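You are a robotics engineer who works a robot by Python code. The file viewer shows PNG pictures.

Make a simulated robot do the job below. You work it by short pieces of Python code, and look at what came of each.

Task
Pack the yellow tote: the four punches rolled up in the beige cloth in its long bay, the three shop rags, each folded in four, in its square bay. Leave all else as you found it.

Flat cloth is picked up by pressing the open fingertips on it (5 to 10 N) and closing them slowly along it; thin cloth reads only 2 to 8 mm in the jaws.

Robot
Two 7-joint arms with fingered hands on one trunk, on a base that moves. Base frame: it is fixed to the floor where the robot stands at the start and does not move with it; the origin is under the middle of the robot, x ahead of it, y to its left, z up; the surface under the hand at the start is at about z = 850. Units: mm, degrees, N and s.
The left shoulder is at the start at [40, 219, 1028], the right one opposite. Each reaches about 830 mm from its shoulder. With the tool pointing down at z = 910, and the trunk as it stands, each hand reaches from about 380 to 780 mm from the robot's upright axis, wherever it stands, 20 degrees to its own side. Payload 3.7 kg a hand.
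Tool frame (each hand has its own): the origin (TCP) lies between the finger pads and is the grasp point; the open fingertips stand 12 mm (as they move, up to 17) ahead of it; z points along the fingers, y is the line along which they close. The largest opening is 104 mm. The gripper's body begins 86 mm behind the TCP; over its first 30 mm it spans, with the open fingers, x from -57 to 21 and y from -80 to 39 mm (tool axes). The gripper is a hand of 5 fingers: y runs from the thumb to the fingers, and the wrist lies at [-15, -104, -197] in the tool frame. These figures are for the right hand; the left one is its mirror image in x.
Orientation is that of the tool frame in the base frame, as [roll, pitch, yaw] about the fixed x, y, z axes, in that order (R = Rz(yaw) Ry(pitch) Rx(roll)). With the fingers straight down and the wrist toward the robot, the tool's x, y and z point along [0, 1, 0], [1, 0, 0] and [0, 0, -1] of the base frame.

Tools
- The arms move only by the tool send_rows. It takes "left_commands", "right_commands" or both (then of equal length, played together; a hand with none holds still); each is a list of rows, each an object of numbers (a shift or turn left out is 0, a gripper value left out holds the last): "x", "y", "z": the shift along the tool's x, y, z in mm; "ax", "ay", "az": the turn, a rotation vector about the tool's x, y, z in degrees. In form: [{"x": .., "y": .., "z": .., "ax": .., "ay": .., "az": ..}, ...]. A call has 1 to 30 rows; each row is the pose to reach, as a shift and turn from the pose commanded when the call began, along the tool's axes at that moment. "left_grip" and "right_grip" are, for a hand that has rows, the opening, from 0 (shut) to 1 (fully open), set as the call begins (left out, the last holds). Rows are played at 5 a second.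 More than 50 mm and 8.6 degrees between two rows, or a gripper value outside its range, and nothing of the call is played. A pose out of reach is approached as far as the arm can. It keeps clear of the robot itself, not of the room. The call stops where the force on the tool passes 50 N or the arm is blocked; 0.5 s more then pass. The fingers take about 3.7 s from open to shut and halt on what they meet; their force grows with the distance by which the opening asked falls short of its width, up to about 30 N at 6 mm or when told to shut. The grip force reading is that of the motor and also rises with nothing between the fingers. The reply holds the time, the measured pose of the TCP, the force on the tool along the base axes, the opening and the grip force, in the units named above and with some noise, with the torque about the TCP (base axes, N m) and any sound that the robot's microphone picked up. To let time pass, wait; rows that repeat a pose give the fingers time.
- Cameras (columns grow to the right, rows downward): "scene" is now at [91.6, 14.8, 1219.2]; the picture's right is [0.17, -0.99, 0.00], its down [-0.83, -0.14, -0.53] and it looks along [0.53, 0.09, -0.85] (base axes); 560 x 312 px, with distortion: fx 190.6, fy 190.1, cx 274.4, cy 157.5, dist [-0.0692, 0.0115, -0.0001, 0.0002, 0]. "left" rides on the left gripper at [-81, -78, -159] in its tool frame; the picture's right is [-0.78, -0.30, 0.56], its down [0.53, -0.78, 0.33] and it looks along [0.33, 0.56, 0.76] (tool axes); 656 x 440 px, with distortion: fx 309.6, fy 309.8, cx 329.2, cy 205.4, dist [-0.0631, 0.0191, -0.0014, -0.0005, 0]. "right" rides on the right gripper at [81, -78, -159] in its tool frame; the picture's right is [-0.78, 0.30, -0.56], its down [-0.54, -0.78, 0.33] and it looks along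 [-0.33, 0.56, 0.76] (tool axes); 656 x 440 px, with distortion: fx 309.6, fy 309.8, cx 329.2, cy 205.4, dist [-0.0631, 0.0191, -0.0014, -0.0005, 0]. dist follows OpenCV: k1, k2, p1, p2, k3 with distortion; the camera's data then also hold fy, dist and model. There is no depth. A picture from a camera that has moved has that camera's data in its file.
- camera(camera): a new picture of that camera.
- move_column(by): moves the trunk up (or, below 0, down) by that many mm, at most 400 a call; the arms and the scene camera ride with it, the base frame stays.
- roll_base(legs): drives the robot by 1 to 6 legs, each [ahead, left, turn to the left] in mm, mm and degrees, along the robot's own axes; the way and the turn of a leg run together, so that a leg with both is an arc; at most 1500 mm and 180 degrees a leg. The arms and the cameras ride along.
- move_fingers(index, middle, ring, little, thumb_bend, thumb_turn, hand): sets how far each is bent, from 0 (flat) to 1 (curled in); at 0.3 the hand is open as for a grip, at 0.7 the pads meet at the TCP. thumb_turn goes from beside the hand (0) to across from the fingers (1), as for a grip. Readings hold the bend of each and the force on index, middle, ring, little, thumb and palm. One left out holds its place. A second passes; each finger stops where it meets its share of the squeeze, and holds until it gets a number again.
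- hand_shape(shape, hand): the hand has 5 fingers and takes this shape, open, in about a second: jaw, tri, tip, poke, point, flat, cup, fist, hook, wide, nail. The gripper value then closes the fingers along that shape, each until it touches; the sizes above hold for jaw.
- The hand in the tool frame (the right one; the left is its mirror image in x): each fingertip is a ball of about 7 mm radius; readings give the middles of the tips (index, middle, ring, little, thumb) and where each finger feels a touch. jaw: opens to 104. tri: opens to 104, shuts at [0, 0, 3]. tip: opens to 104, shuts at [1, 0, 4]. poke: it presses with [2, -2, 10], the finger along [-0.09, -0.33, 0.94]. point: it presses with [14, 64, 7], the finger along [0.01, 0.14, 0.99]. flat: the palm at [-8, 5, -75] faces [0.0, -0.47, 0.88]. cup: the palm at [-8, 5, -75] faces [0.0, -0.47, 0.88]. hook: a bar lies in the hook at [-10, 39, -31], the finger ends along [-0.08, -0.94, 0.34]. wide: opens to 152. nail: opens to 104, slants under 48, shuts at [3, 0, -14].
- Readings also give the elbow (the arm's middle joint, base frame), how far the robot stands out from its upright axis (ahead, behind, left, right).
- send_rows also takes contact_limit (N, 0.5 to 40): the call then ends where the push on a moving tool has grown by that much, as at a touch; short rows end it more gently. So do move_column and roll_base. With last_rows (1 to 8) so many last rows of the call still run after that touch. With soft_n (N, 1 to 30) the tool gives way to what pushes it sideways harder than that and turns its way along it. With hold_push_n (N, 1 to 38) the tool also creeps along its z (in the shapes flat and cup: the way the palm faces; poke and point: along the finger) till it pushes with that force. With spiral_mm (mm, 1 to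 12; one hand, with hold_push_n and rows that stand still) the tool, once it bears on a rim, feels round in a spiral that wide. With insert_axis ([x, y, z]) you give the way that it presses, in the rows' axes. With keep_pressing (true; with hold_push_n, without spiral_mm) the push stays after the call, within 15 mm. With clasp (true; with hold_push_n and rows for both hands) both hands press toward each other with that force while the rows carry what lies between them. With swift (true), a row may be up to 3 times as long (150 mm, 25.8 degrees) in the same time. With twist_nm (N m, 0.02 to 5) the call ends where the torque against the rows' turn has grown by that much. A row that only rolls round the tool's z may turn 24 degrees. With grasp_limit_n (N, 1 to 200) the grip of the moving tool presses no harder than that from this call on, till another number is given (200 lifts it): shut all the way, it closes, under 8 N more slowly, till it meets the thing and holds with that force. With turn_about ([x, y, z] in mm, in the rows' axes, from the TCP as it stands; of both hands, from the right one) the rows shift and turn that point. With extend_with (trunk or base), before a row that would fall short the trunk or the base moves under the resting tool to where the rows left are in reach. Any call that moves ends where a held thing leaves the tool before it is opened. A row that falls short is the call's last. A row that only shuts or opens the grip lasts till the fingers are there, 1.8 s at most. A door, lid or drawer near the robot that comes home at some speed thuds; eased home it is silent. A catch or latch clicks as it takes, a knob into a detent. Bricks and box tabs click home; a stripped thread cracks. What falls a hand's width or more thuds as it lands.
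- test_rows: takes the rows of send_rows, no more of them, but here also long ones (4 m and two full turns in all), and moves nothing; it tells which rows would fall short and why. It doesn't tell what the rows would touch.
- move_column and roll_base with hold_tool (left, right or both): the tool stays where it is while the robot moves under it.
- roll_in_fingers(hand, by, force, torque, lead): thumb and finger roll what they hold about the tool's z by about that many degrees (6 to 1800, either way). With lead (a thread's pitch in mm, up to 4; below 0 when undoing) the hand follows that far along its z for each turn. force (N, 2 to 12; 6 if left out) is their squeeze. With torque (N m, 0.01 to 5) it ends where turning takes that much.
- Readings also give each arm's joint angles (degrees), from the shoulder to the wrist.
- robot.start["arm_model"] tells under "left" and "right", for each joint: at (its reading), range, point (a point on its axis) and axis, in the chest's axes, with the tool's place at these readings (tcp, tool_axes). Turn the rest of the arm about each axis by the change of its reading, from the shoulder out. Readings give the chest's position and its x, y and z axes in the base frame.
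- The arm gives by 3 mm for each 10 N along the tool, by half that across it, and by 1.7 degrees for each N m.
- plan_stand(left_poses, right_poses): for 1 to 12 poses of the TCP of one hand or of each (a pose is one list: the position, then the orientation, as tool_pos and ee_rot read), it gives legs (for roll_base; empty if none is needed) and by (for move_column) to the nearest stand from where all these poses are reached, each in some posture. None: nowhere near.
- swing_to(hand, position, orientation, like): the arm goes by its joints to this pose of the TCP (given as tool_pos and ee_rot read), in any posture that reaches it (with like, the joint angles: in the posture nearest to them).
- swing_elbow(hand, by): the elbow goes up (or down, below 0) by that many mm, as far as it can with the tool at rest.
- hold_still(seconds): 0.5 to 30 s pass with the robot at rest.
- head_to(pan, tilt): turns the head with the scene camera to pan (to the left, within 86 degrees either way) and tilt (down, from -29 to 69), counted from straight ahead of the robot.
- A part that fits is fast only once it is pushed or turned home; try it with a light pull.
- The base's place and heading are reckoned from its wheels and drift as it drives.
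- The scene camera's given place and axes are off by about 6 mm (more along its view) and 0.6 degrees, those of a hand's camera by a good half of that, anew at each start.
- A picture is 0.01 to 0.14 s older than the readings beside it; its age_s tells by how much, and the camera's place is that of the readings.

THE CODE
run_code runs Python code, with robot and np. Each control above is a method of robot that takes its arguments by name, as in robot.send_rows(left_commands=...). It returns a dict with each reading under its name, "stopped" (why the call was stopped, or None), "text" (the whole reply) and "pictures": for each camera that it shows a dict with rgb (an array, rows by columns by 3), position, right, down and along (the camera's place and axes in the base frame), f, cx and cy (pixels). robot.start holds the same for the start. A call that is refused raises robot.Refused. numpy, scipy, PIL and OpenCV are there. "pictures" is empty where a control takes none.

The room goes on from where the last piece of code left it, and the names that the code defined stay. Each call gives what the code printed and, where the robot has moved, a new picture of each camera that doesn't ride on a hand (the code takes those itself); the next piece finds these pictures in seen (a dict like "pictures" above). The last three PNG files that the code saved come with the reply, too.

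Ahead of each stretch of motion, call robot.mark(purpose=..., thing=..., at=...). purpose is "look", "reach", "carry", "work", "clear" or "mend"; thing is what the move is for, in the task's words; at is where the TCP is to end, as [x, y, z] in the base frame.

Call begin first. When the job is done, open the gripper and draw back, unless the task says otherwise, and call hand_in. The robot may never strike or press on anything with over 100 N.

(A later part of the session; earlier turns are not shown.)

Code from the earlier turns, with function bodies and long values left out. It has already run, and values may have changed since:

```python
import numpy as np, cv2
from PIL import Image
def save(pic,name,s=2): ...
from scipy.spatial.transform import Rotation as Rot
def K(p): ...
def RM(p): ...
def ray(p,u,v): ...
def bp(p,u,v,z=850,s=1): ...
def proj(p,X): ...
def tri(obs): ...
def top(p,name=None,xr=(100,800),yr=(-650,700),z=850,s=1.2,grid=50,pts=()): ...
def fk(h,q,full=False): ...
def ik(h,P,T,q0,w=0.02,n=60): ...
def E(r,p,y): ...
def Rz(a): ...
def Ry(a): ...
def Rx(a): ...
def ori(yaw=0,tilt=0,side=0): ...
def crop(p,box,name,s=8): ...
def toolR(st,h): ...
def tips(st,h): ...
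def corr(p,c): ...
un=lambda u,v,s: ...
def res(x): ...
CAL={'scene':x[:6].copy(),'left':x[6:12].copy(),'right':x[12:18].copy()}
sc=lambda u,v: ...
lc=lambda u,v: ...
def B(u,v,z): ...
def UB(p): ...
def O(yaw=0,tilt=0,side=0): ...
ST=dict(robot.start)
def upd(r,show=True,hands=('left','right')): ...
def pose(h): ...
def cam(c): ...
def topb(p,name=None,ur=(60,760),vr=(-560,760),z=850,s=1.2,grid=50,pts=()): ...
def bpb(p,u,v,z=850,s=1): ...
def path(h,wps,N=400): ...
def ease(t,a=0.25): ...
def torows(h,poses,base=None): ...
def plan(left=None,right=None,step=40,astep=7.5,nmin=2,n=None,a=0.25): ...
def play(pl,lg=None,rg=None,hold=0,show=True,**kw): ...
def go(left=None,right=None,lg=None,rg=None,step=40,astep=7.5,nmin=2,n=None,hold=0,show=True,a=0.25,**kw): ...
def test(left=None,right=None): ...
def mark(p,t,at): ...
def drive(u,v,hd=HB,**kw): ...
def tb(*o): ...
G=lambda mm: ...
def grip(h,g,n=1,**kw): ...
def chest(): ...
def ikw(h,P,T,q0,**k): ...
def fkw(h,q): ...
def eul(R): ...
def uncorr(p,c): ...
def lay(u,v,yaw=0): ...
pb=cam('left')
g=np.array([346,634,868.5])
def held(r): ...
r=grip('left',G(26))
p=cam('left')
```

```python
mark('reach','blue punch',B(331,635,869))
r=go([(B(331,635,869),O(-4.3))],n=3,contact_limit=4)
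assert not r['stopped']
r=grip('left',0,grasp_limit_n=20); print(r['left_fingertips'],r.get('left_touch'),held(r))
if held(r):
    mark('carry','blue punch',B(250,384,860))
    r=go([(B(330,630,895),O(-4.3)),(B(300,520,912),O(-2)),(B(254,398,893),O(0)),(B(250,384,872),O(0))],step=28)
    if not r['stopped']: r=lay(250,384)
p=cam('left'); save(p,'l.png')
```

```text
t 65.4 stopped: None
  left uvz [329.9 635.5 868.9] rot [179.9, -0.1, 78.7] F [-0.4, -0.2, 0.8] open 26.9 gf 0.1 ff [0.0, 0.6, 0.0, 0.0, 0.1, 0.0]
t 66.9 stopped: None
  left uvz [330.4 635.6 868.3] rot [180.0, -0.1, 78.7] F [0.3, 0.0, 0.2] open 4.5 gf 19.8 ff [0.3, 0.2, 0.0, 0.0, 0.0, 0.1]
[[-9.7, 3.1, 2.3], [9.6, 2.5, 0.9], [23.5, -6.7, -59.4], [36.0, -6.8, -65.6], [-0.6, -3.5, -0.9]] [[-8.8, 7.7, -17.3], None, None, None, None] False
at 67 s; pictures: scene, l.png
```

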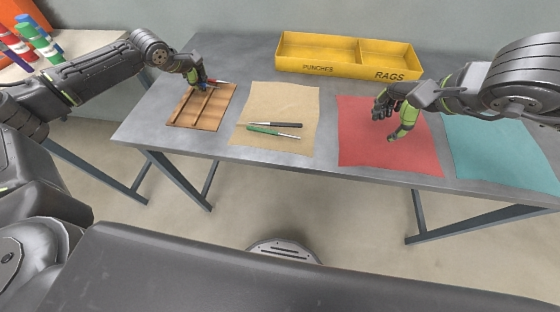

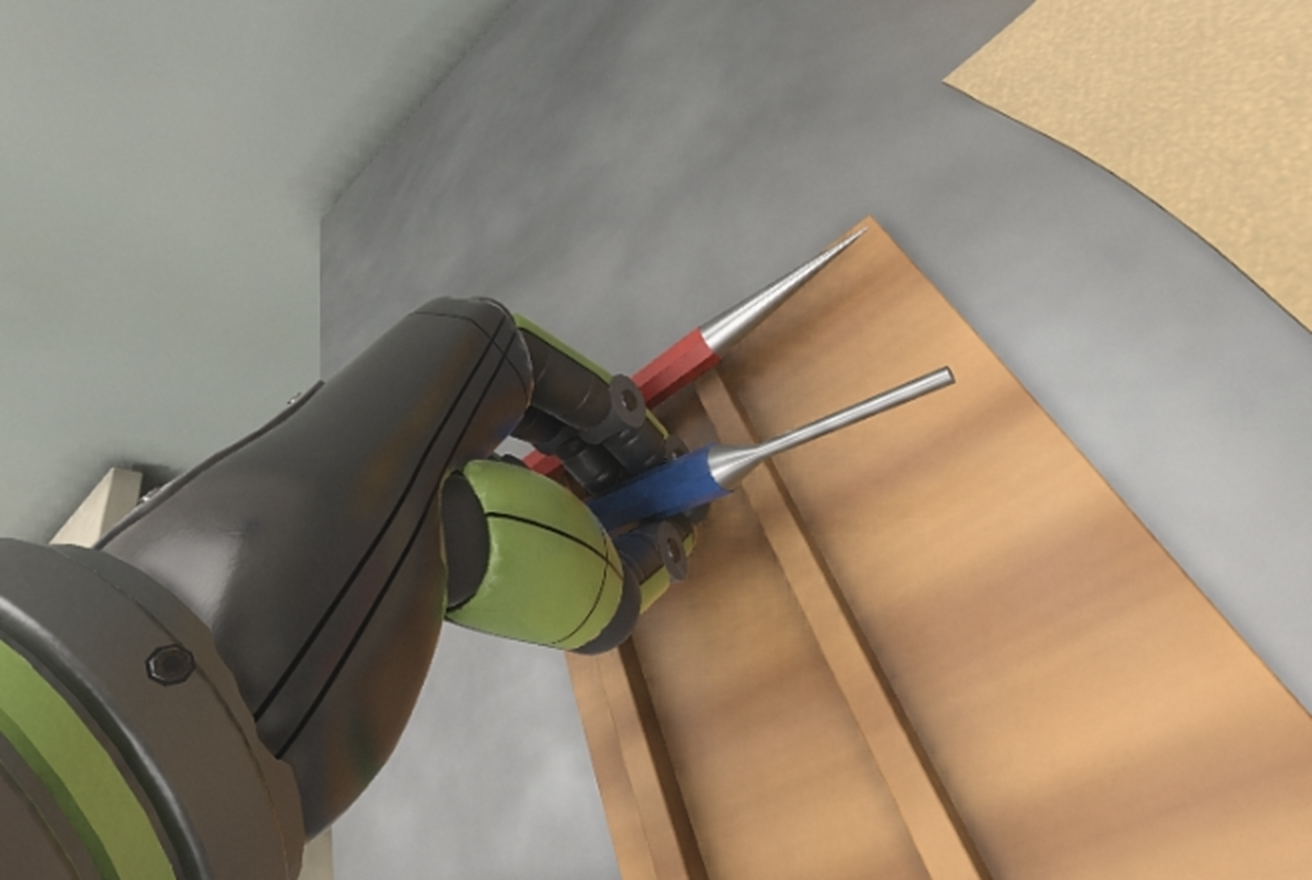

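```python
mark('mend','blue punch',B(330,635,873))
r=go([(B(330.4,635.6,866),O(-4.3))],n=2,show=False)
r=grip('left',G(27))
p=cam('left'); save(p,'l.png')
```

```text
t 69.5 stopped: None
  left uvz [331.6 635.2 866.4] rot [-180.0, 0.0, 79.2] F [0.1, 0.0, 0.2] open 27.4 gf 0.0 ff [0.0, 0.1, 0.0, 0.1, 0.1, 0.1]
at 69 s; pictures: scene, l.png
```

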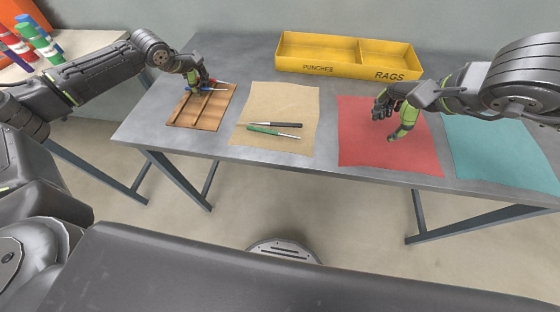

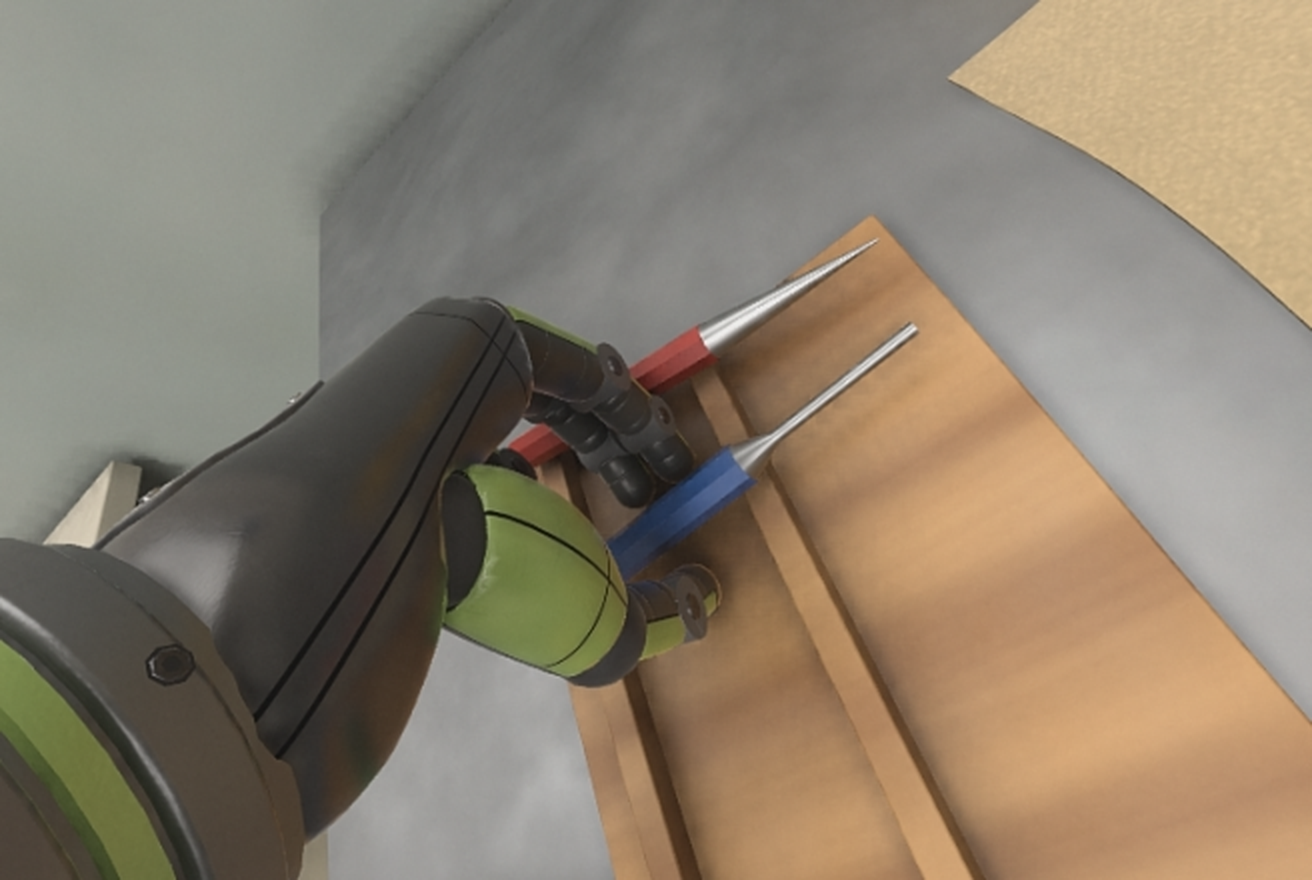

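```python
a,b,c=bpb(p,741,464,871.5,2),bpb(p,617,562,871.5,2),bpb(p,914,328,871.5,2); print(a,b,c)
k=np.polyfit([a[1],b[1],c[1]],[a[0],b[0],c[0]],1); yw=-np.degrees(np.arctan(k[0])); g=np.array([np.polyval(k,638),638,873.5]); print(g,yw)
mark('reach','blue punch',B(*g))
r=go([(B(*g),O(yw))],n=3)
r=grip('left',0,grasp_limit_n=16); print(r['left_fingertips'],r.get('left_touch'),held(r))
if held(r):
    mark('carry','blue punch',B(250,384,860))
    r=go([(B(g[0]-2,632,897),O(yw)),(B(300,520,912),O(0)),(B(254,398,893),O(0)),(B(250,384,872),O(0))],step=28)
    if not r['stopped']: r=lay(250,384)
p=cam('left'); save(p,'l.png')
```

```text
[330.9 603.2 871.5] [328.1 652.9 871.5] [333.6 544.  871.5]
[328.95502132 638.         873.5       ] 2.882444028673006
t 70.5 stopped: None
  left uvz [328.7 637.6 874. ] rot [-179.8, 0.1, 85.9] F [0.0, 0.0, -0.3] open 27.4 gf 0.0 ff [0.0, 0.0, 0.0, 0.1, 0.0, 0.0]
t 72.2 stopped: None
  left uvz [328.3 638.2 873.2] rot [-179.8, 0.1, 85.9] F [0.0, 0.1, -0.2] open 8.1 gf 16.0 ff [6.6, 8.1, 0.0, 0.0, 14.7, 0.0]
[[-8.9, 9.8, 3.6], [7.9, 9.3, 3.7], [25.1, -7.2, -61.8], [35.6, -7.5, -67.9], [-0.3, -13.4, 2.1]] [[-9.2, 5.2, 3.9], [7.2, 5.0, 4.0], None, None, [0.7, -8.5, 3.1]] True
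t 76.1 stopped: None
  left uvz [250.3 382.8 871.8] rot [179.7, 0.1, 83.5] F [0.0, -0.1, -0.9] open 7.8 gf 15.3 ff [7.5, 7.3, 0.0, 0.0, 14.7, 0.0]
t 78.0 stopped: stopped in row 7 (left hand): the force on the tool changed by as much as was asked; the commanded pose now lies on the row's line, as far along as the tool got
  left uvz [250.4 384.  859.3] rot [179.9, 0.1, 83.0] F [0.1, 0.0, 0.4] open 7.6 gf 16.4 ff [7.3, 8.3, 0.0, 0.0, 15.5, 0.1]
[[-7.6, 9.4, 4.2], [8.0, 8.2, 4.0], [24.3, -4.9, -65.8], [37.1, -5.8, -70.5], [-0.8, -14.3, 4.0]] [[-7.9, 5.2, 3.8], [7.7, 3.7, 4.5], None, None, [-0.3, -8.1, 2.9]]
at 78 s; pictures: scene, l.png
```

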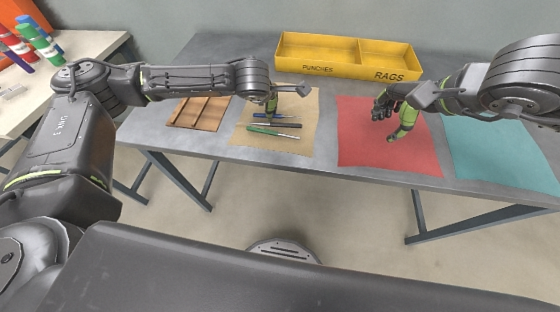

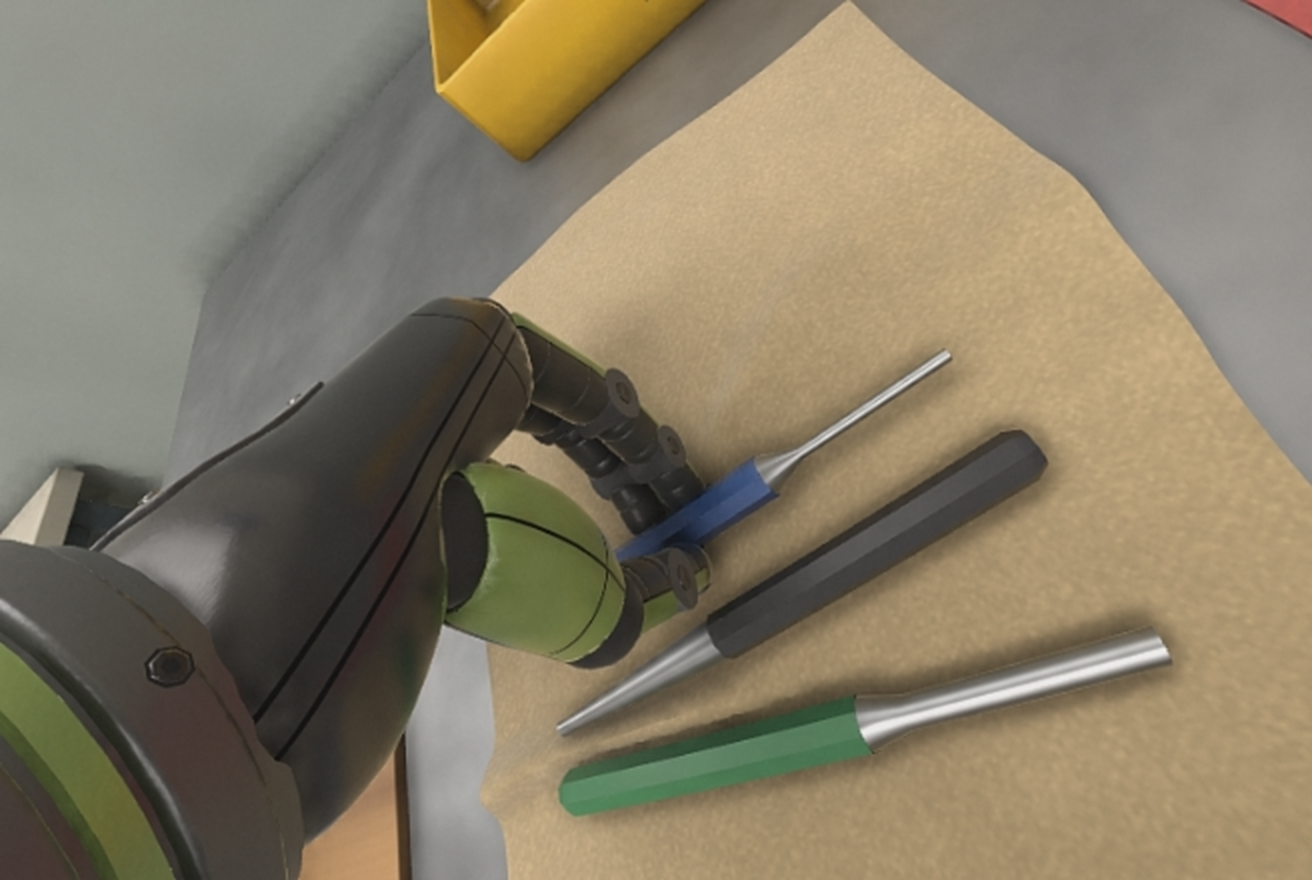

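```python
mark('clear','blue punch',B(251,386,885))
r=go([(B(250.4,384,861.5),O(0))],lg=G(20),n=1,hold=3)
mark('reach','red punch',B(379,630,873.5))
r=go([(B(252,387,887),O(0)),(B(310,500,920),O(-2)),(B(372,618,915),O(-6)),(B(378,630,897),O(-7))],lg=G(28),step=38)
pb=cam('left'); save(pb,'l.png')
```

```text
t 79.3 stopped: None
  left uvz [250.  384.  861.8] rot [180.0, -0.5, 83.5] F [0.1, 0.0, 0.0] open 21.6 gf 0.1 ff [0.0, 0.0, 0.0, 0.0, 0.0, 0.0]
t 82.6 stopped: None
  left uvz [377.9 630.6 894.9] rot [-179.8, 0.4, 76.4] F [-0.1, -0.2, 0.0] open 29.1 gf 0.1 ff [0.1, 0.0, 0.1, 0.1, 0.1, 0.0]
at 83 s; pictures: scene, l.png
```

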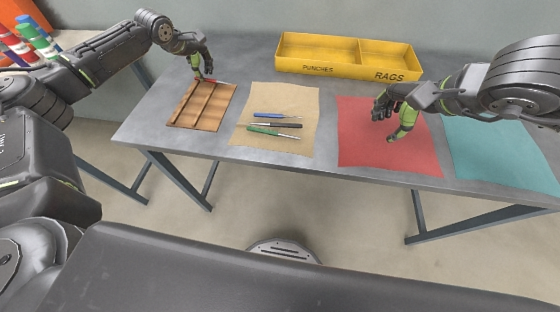

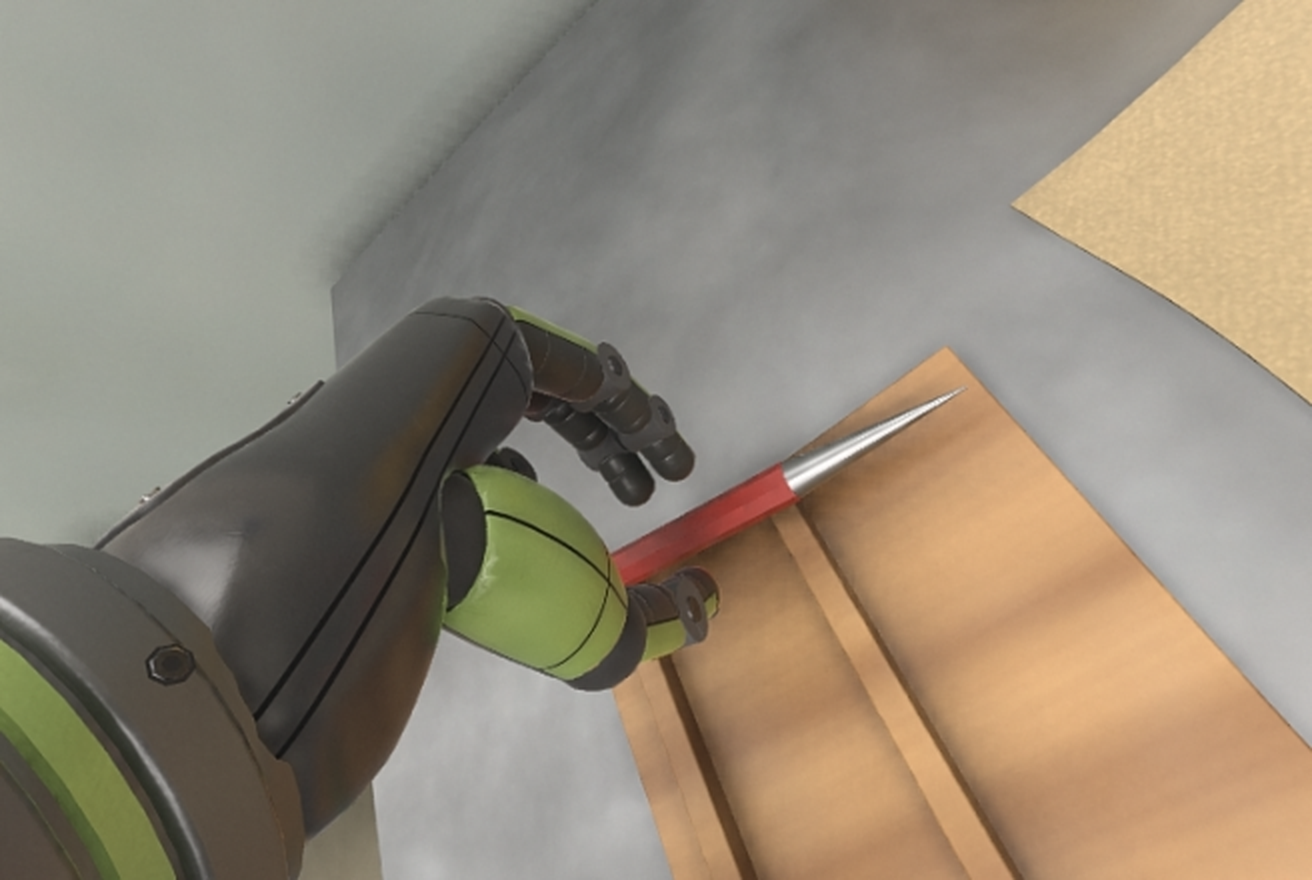

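```python
a,b,c=bpb(pb,789,481,871.5,2),bpb(pb,617,570,871.5,2),bpb(pb,967,388,871.5,2); print(a,b,c)
k=np.polyfit([a[1],b[1],c[1]],[a[0],b[0],c[0]],1); yw=-np.degrees(np.arctan(k[0])); g=np.array([np.polyval(k,628)+0.5,628,873.5]); print(g,yw)
mark('reach','red punch',B(*g))
r=go([(B(g[0],g[1],885),O(yw)),(B(*g),O(yw))],step=9,contact_limit=4)
assert not r['stopped']
r=grip('left',0,grasp_limit_n=16); print(r['left_fingertips'],r.get('left_touch'),held(r))
if held(r):
    mark('carry','red punch',B(279,383,860))
    r=go([(B(g[0]-2,622,897),O(yw)),(B(335,510,912),O(-3)),(B(284,397,893),O(0)),(B(279,383,872),O(0))],step=28)
    if not r['stopped']: r=lay(279,383)
p=cam('left'); save(p,'l.png')
```

```text
[376.1 595.2 871.5] [388.4 665.8 871.5] [365.5 536.5 871.5]
[382.27048588 628.         873.5       ] -10.038009146984495
t 84.0 stopped: None
  left uvz [382.6 627.9 872.9] rot [-180.0, 0.1, 73.3] F [0.1, -0.1, 0.0] open 29.1 gf 0.1 ff [0.1, 0.2, 0.0, 0.0, 0.0, 0.2]
t 85.7 stopped: None
  left uvz [382.5 628.1 873.4] rot [179.9, 0.1, 73.3] F [0.3, 0.0, 0.2] open 6.4 gf 16.3 ff [8.0, 7.6, 0.0, 0.0, 15.4, 0.0]
[[-9.6, 10.1, 3.6], [9.2, 10.1, 3.7], [25.8, -7.1, -60.6], [36.2, -6.9, -66.3], [0.2, -13.0, 3.3]] [[-9.2, 4.5, 3.8], [9.6, 5.1, 4.2], None, None, [-0.3, -8.0, 3.3]] True
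t 90.0 stopped: None
  left uvz [278.7 383.7 871.5] rot [-179.9, 0.0, 83.1] F [-0.1, 0.0, -1.0] open 7.3 gf 16.6 ff [7.7, 8.0, 0.1, 0.1, 15.6, 0.0]
t 91.8 stopped: stopped in row 7 (left hand): the force on the tool changed by as much as was asked; the commanded pose now lies on the row's line, as far along as the tool got
  left uvz [278.4 382.7 859.4] rot [-179.9, 0.1, 83.1] F [0.2, -0.3, 0.5] open 7.3 gf 15.7 ff [8.2, 7.8, 0.0, 0.0, 16.1, 0.0]
[[-8.3, 9.5, 3.7], [9.4, 8.5, 3.9], [24.7, -4.0, -66.1], [37.0, -4.5, -71.0], [-0.2, -12.3, 3.5]] [[-7.4, 4.9, 4.0], [9.1, 5.1, 4.7], None, None, [-0.3, -8.2, 3.6]]
at 92 s; pictures: scene, l.png
```

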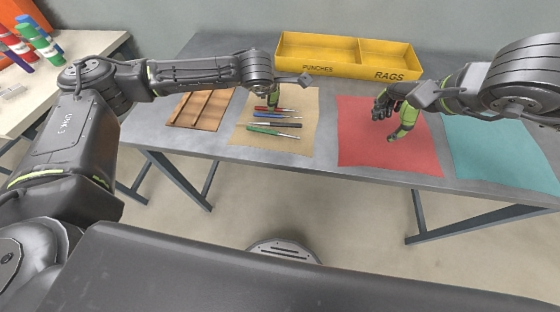

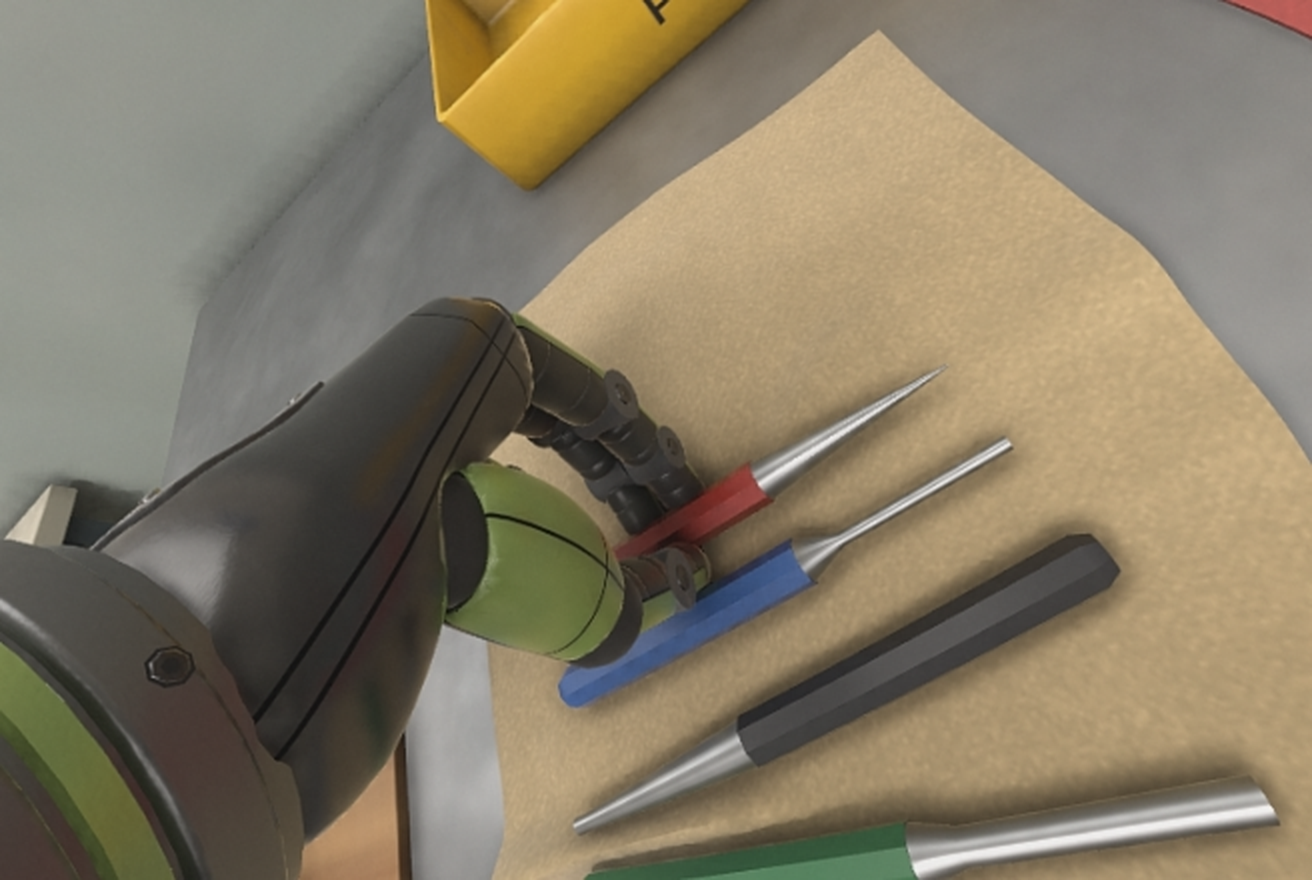

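```python
mark('clear','red punch',B(275,383,895))
r=go([(B(278.4,382.7,861.5),O(0))],lg=G(20),n=1,hold=3)
r=go([(B(278,383,880),O(0)),(B(255,383,900),O(0))],step=20)
pl=cam('left'); pr=cam('right'); ps=cam('scene')
for n_,q in (('a.png',pl),('b.png',pr),('c.png',ps)): topb(q,n_,ur=(100,460),vr=(220,520),z=854,s=3,grid=20)
```

```text
t 92.9 stopped: None
  left uvz [279.1 382.6 861.6] rot [179.6, 0.0, 83.5] F [0.0, -0.1, 0.1] open 20.7 gf 0.1 ff [0.0, 0.0, 0.0, 0.0, 0.1, 0.0]
t 94.1 stopped: None
  left uvz [254.9 383.1 900.3] rot [-179.8, -0.6, 83.6] F [0.1, -0.2, 0.0] open 21.0 gf 0.2 ff [0.0, 0.0, 0.1, 0.0, 0.1, 0.1]
at 94 s; pictures: scene, a.png, b.png, c.png
```

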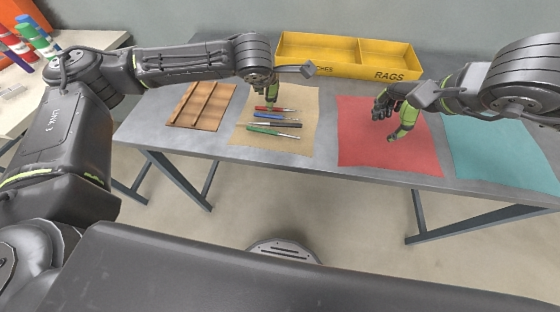

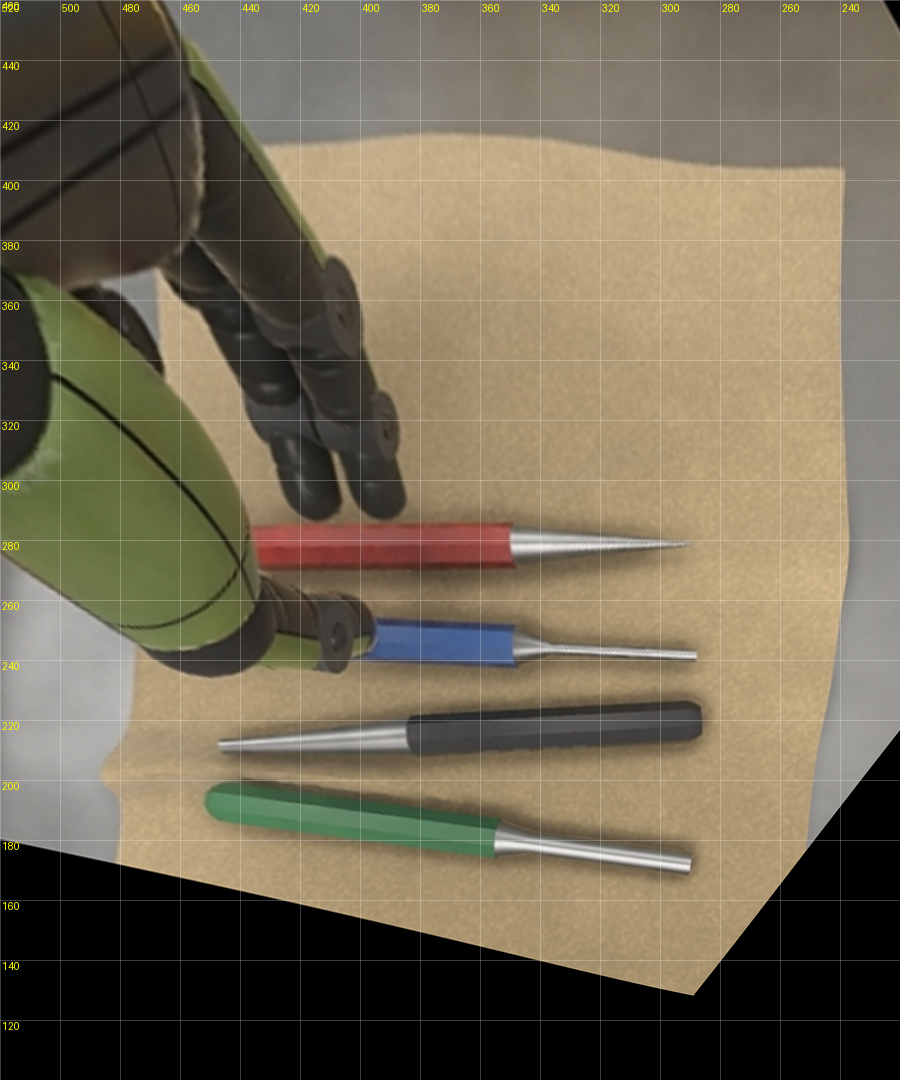

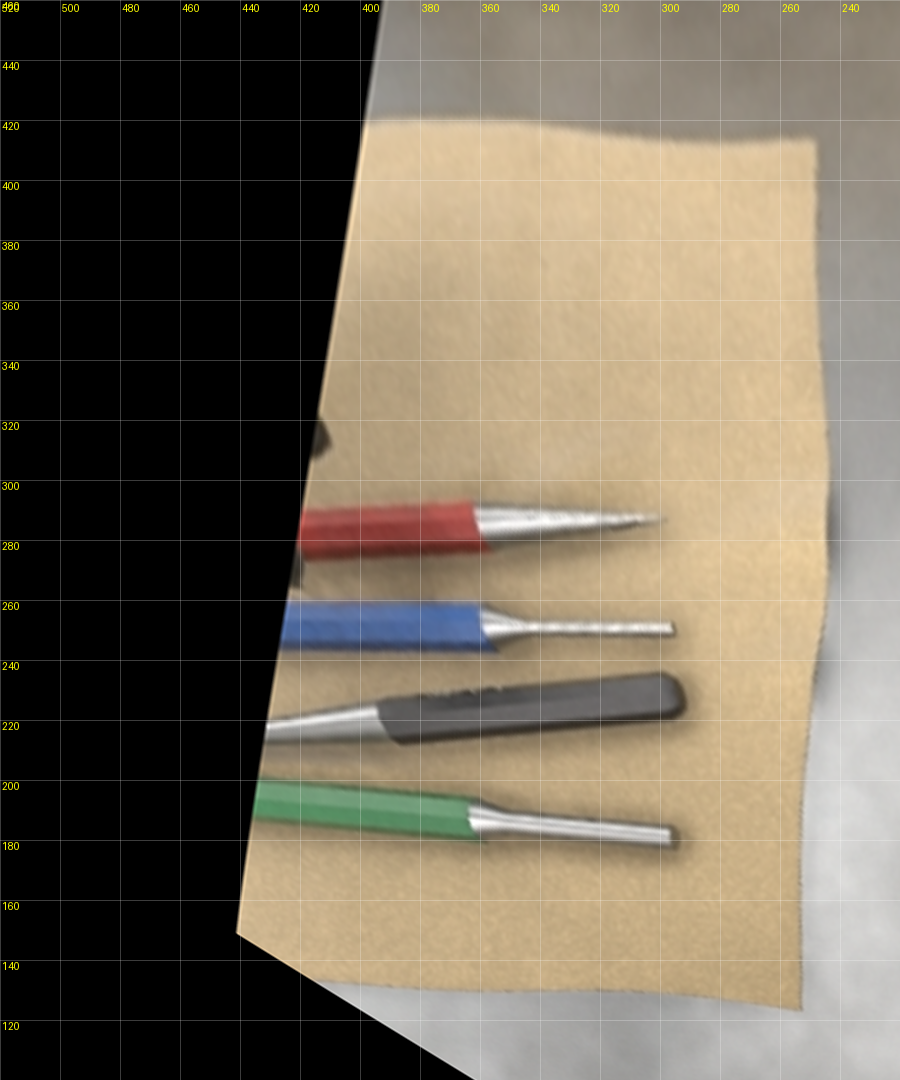

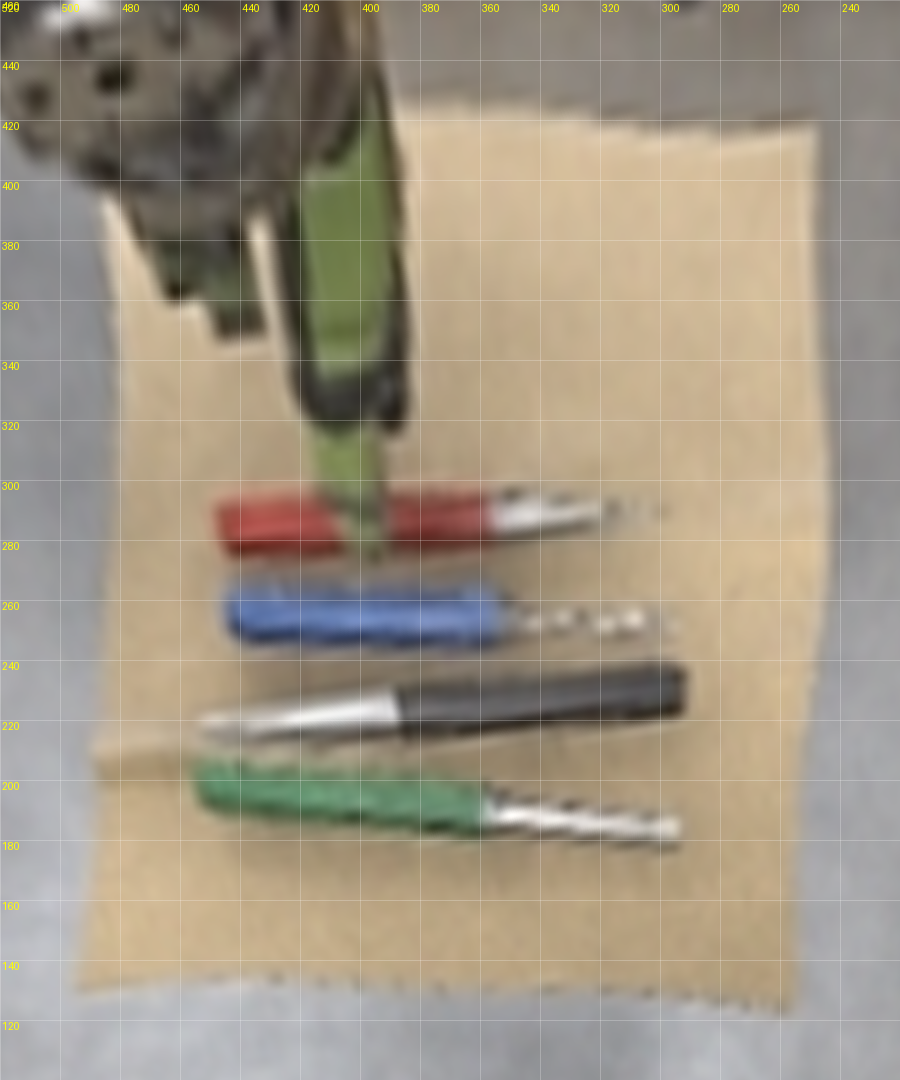

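```python
Lw=[(B(200,430,905),O(-5)),(B(157,468,876),O(-10))]
Rw=[(B(150,200,940),O(14)),(B(155,266,890),O(10)),(B(155,270,876),O(10))]
test(Lw,Rw)
```

```text
every row is in reach
left fingertips at the last pose, as now bent (base frame): [[224.0, 433.0, 871.0], [230.0, 450.0, 871.0], [211.0, 473.0, 931.0], [213.0, 484.0, 937.0], [193.0, 452.0, 872.0]]
right fingertips at the last pose, as now bent (base frame): [[213.0, 258.0, 873.0], [214.0, 241.0, 873.0], [217.0, 225.0, 877.0], [219.0, 210.0, 889.0], [154.0, 249.0, 874.0]]
at 94 s; pictures: scene
```

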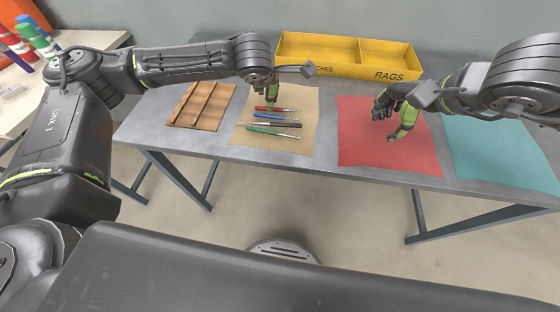

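```python
mark('reach','beige cloth',B(156,468,860))
r=go(Lw,Rw,lg=G(31),rg=G(31),step=30); print(r['left_joint angles'],r['right_joint angles'])
pl=cam('left'); pr=cam('right'); save(pl,'l.png'); save(pr,'r.png')
print('L tips',[UB(t) for t in tips(ST,'left')[[0,1,4]]]); print('R tips',[UB(t) for t in tips(ST,'right')[[0,1,2,4]]])
rawR=robot.camera(camera='right')['pictures']['right']
print(proj(rawR,tips(ST,'right'))*2+.5,proj(pr,tips(ST,'right'))*2+.5)
```

```text
t 97.1 stopped: None
  left uvz [158.  467.3 875.2] rot [179.9, 0.6, 73.2] F [0.1, 0.0, 0.1] open 30.2 gf 0.0 ff [0.0, 0.1, 0.0, 0.1, 0.0, 0.0]
  right uvz [153.7 270.4 877.1] rot [-179.9, 0.2, 93.3] F [-0.1, 0.0, 0.3] open 31.1 gf 0.0 ff [0.0, 0.0, 0.0, 0.0, 0.1, 0.0]
[84.7, 61.7, -90.0, 136.9, 50.2, -74.1, 71.2] [90.4, 26.7, -95.2, 127.0, -129.8, 86.7, -87.7]
L tips [array([178.3, 454.5, 871. ]), array([181.2, 472.1, 870.8]), array([135.3, 471.4, 872.3])]
R tips [array([175. , 280.1, 873.2]), array([177.7, 263.4, 873.3]), array([181.2, 248.2, 876.9]), array([130.1, 266.3, 874.2])]
[[654.20758004 462.26797254]
 [692.55276262 488.12632053]
 [733.32386948 505.90339867]
 [794.38439139 515.48981858]
 [623.58393056 601.60362328]] [[656.01752973 463.64602502]
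 [694.18804313 489.31236976]
 [734.78391256 506.95336592]
 [795.57990008 516.4384041 ]
 [625.79047714 602.27410471]]
at 97 s; pictures: scene, l.png, r.png
```

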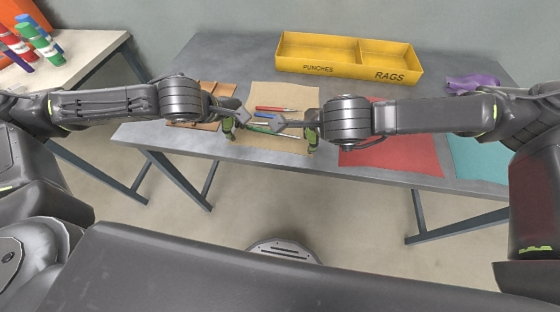

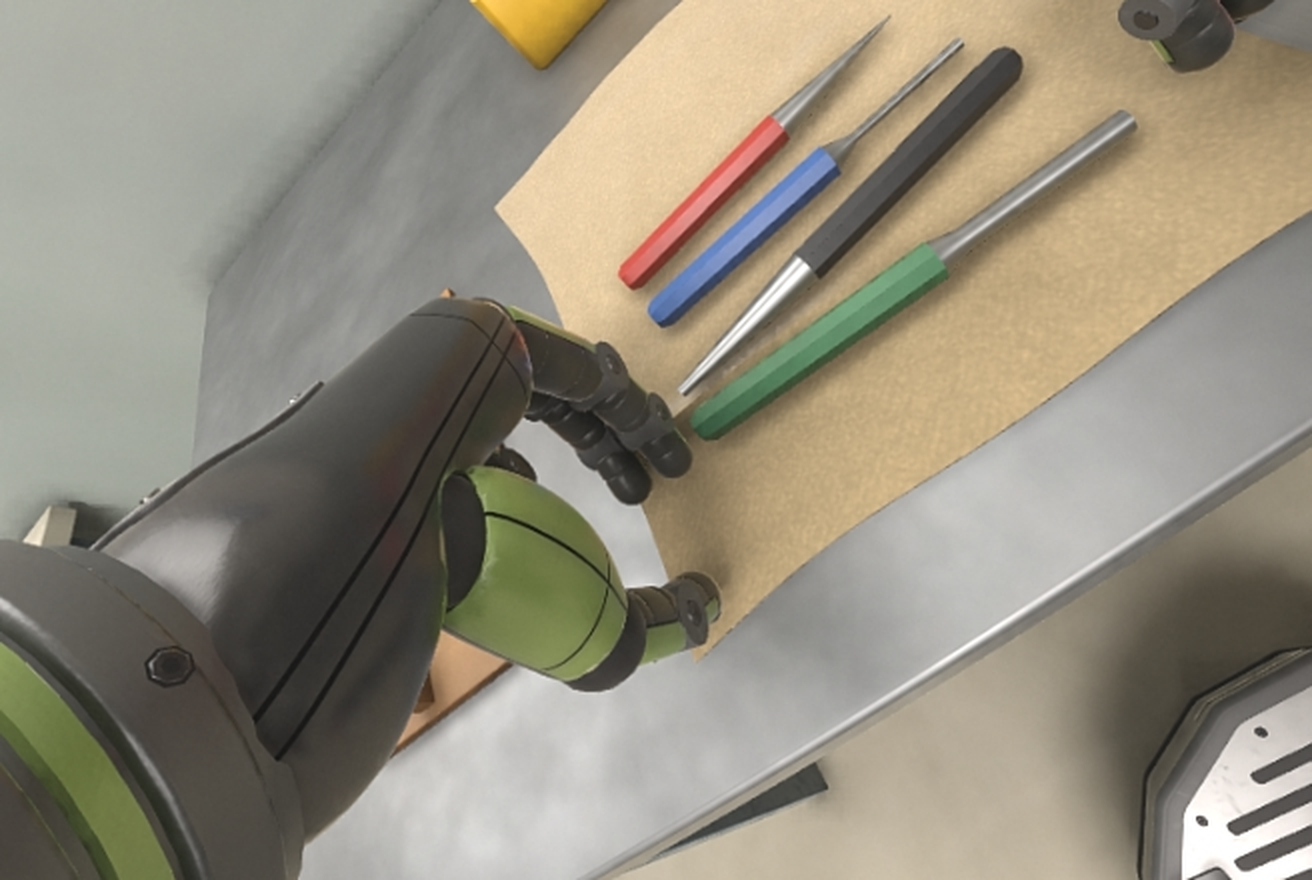

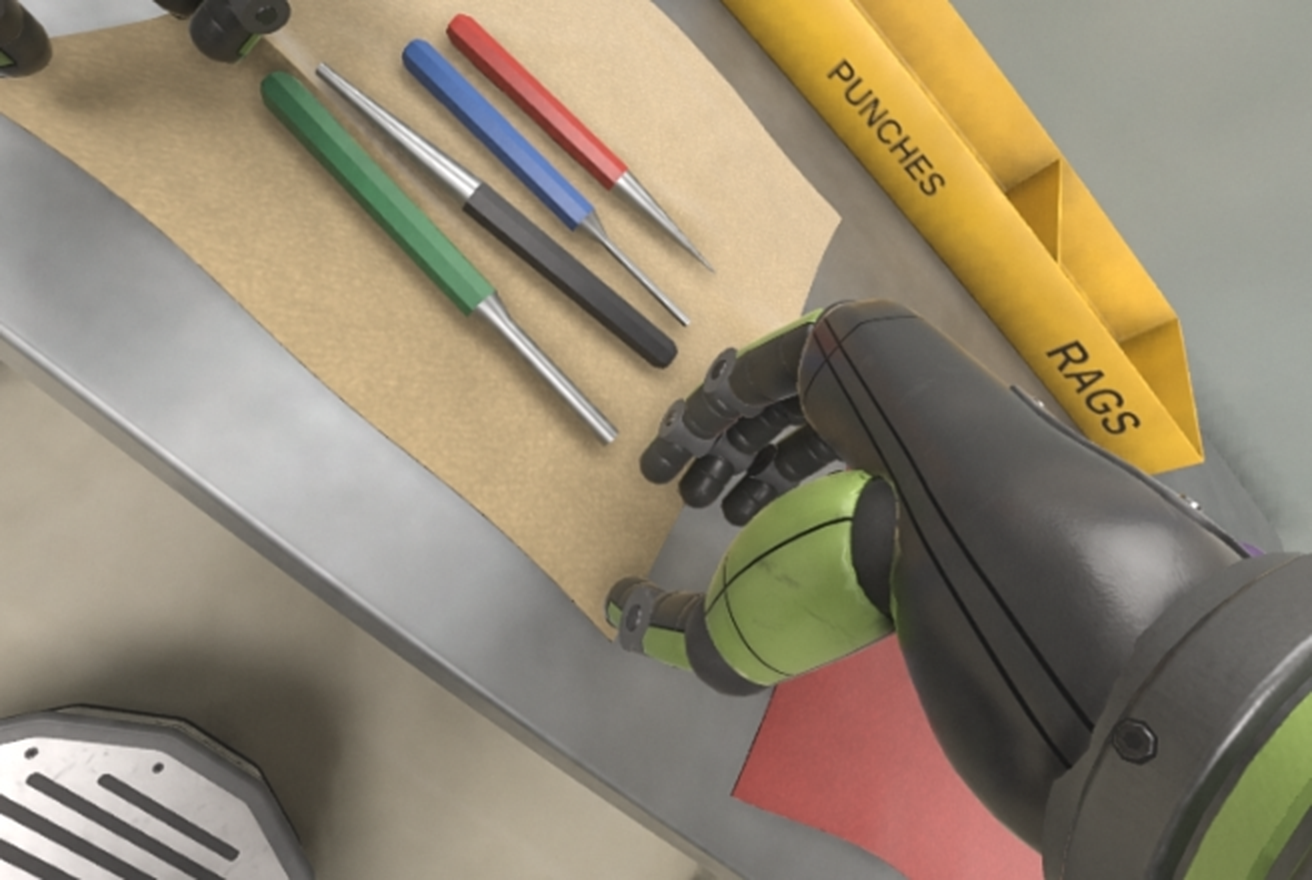

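```python
CAL['right']=np.array([0,0.1,0,-2.1,0.6,0]); pr=cam('right'); print(proj(pr,tips(ST,'right'))*2+.5)
def two(name,ur,vrl,vrr,z=849,s=4,grid=20):
    pl=cam('left'); pr=cam('right')
    topb(pl,'_l.png',ur=ur,vr=vrl,z=z,s=s,grid=grid,pts=[UB(t) for t in tips(ST,'left')[[0,1,4]]])
    topb(pr,'_r.png',ur=ur,vr=vrr,z=z,s=s,grid=grid,pts=[UB(t) for t in tips(ST,'right')[[0,1,4]]])
    a,b=Image.open('_l.png'),Image.open('_r.png'); I=Image.new('RGB',(a.width+b.width+10,a.height)); I.paste(a,(0,0)); I.paste(b,(a.width+10,0))
    import os; os.remove('_l.png'); os.remove('_r.png'); I.save(name); return pl,pr
pl,pr=two('a.png',(100,260),(380,520),(220,360),s=5)
```

```text
[[661.61207809 460.46712353]
 [699.78532578 486.37418569]
 [740.46197691 504.17958594]
 [801.58861737 513.74960027]
 [631.80100142 599.58283756]]
at 97 s; pictures: a.png
```

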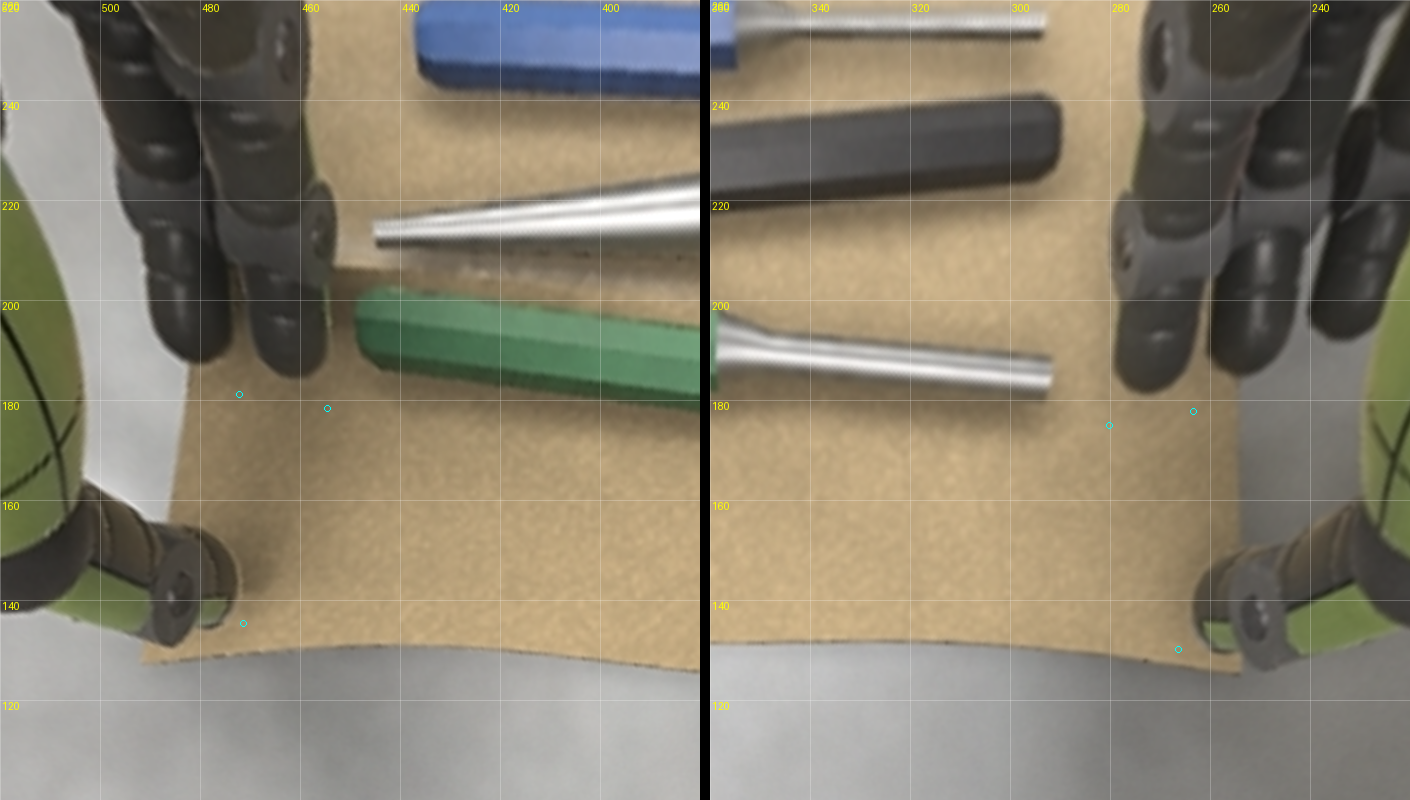

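```python
mark('reach','beige cloth',B(158,467,859))
r=go([(B(158,467.5,863),O(-10,1.5))],[(B(158,270,863),O(10,1.5))],n=3)
r=upd(robot.send_rows(left_commands=[{'x':0}]*7,right_commands=[{'x':0}]*7,hold_push_n=6)); print(r['text'])
```

```text
t 98.1 stopped: None
  left uvz [157.2 468.3 862.7] rot [178.7, -0.1, 73.2] F [-0.1, -0.2, 0.1] open 30.2 gf 0.1 ff [0.1, 0.0, 0.1, 0.0, 0.0, 0.0]
  right uvz [158.  269.6 863.3] rot [178.5, 0.0, 93.4] F [-0.1, -0.3, 0.1] open 31.1 gf 0.0 ff [0.0, 0.0, 0.0, 0.0, 0.0, 0.1]
t 100.0 stopped: None
  left uvz [157.3 467.6 861.2] rot [178.7, -0.1, 73.2] F [0.1, 0.3, 4.2] open 31.4 gf 0.0 ff [0.0, 0.0, 0.0, 0.1, 0.0, 0.0]
  right uvz [158.3 269.9 860.6] rot [178.6, -0.1, 93.4] F [-0.9, -0.7, 8.1] open 30.2 gf 0.0 ff [0.0, 0.0, 0.0, 0.1, 0.3, 0.0]
t: 100.0
left_tool_pos: [210.8, 446.1, 861.2]
left_ee_rot: [178.7, -0.1, 73.2]
left_contact_force: [0.1, 0.3, 4.2]
left_mean force: [-0.22, 0.17, 5.14]
left_moment: [0.01, 0.08, -0.01]
left_opening: 31.4
left_grip_force: 0.0
left_shape: tri
left_bend: [0.58, 0.58, 0.95, 0.96, 0.57, 1.0]
left_finger forces: [0.0, 0.0, 0.0, 0.1, 0.0, 0.0]
left_fingertips: [[-9.0, 22.3, 4.3], [8.8, 22.0, 4.3], [25.3, -6.4, -56.2], [35.8, -9.1, -62.6], [0.1, -23.0, 2.9]]
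left_joint angles: [82.1, 61.6, -91.2, 137.3, 45.1, -73.4, 72.6]
left_elbow: [56.0, 779.2, 1074.2]
right_tool_pos: [188.7, 249.6, 860.6]
right_ee_rot: [178.6, -0.1, 93.4]
right_contact_force: [-0.9, -0.7, 8.1]
right_mean force: [-0.55, -0.4, 5.05]
right_moment: [0.02, 0.19, 0.03]
right_opening: 30.2
right_grip_force: 0.0
right_shape: jaw
right_bend: [0.58, 0.58, 0.58, 0.58, 0.59, 1.0]
right_finger forces: [0.0, 0.0, 0.0, 0.1, 0.3, 0.0]
right_fingertips: [[5.9, 22.7, 3.8], [-11.0, 22.4, 3.8], [-26.6, 23.2, 0.3], [-43.3, 25.5, -12.3], [0.1, -23.9, 2.9]]
right_joint angles: [88.3, 27.0, -97.3, 126.7, -134.7, 85.2, -86.9]
right_elbow: [73.9, -65.0, 1086.0]
left joints allow a turn about the tool's z of: [240.0, -100.0]
right joints allow a turn about the tool's z of: [290.0, -60.0]
trunk travel left (down, up): [-335.0, 137.0]
robot x, y, heading: [-209.5, 319.0, -7.0]
stands out: [470.0, 380.0, 550.0, 400.0]
chest position: [-210.1, 320.7, 1096.9]
chest axes: [[0.992, -0.1259, -0.0006], [0.1259, 0.992, -0.0008], [0.0007, 0.0007, 1.0]]
head pan, tilt: [9.8, 57.8]
at 100 s; pictures: scene
```

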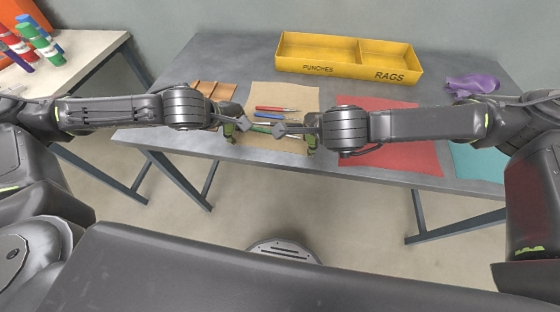

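```python
def cop(r,h):
    F=np.array(r[h+'_contact_force']); Mo=np.array(r[h+'_moment'])*1000; R=toolR(r,h); f=R.T@F; m=R.T@Mo
    return 'F %.1f cop x %.0f y %.0f'%(-f[2],-(m[1]-10*f[0])/f[2],(m[0]+10*f[1])/f[2])
print(cop(r,'left'),cop(r,'right'))
print((toolR(ST,'left').T@O(-10,-0.5)).round(3), np.degrees(Rot.from_matrix(O(-10,1.5).T@O(-10,-0.5)).as_rotvec()))
a=np.degrees(Rot.from_matrix(O(-10,1.5).T@O(-10,-0.5)).as_rotvec())[0]
rows=[{'ax':a*min(1,(i+1)/2)} for i in range(6)]
r=upd(robot.send_rows(left_commands=rows,right_commands=rows,hold_push_n=7)); print(cop(r,'left'),cop(r,'right'))
```

```text
F 4.2 cop x -4 y -19 F 8.1 cop x 5 y -22
[[ 1.     0.002 -0.002]
 [-0.002  1.    -0.031]
 [ 0.002  0.031  1.   ]] [ 2.00000000e+00  1.69384937e-17 -1.14529538e-16]
t 101.4 stopped: None
  left uvz [157.8 467.6 860.7] rot [-179.5, 0.0, 73.1] F [0.0, 0.1, 6.8] open 31.1 gf 0.0 ff [0.1, 0.0, 0.0, 0.1, 0.0, 0.0]
  right uvz [158.7 270.2 859.6] rot [180.0, -0.2, 93.4] F [-0.8, -1.1, 8.6] open 31.4 gf 0.1 ff [0.0, 0.0, 0.0, 0.0, 0.1, 0.0]
F 6.8 cop x 2 y -8 F 8.6 cop x -1 y -5
at 101 s; pictures: scene
```

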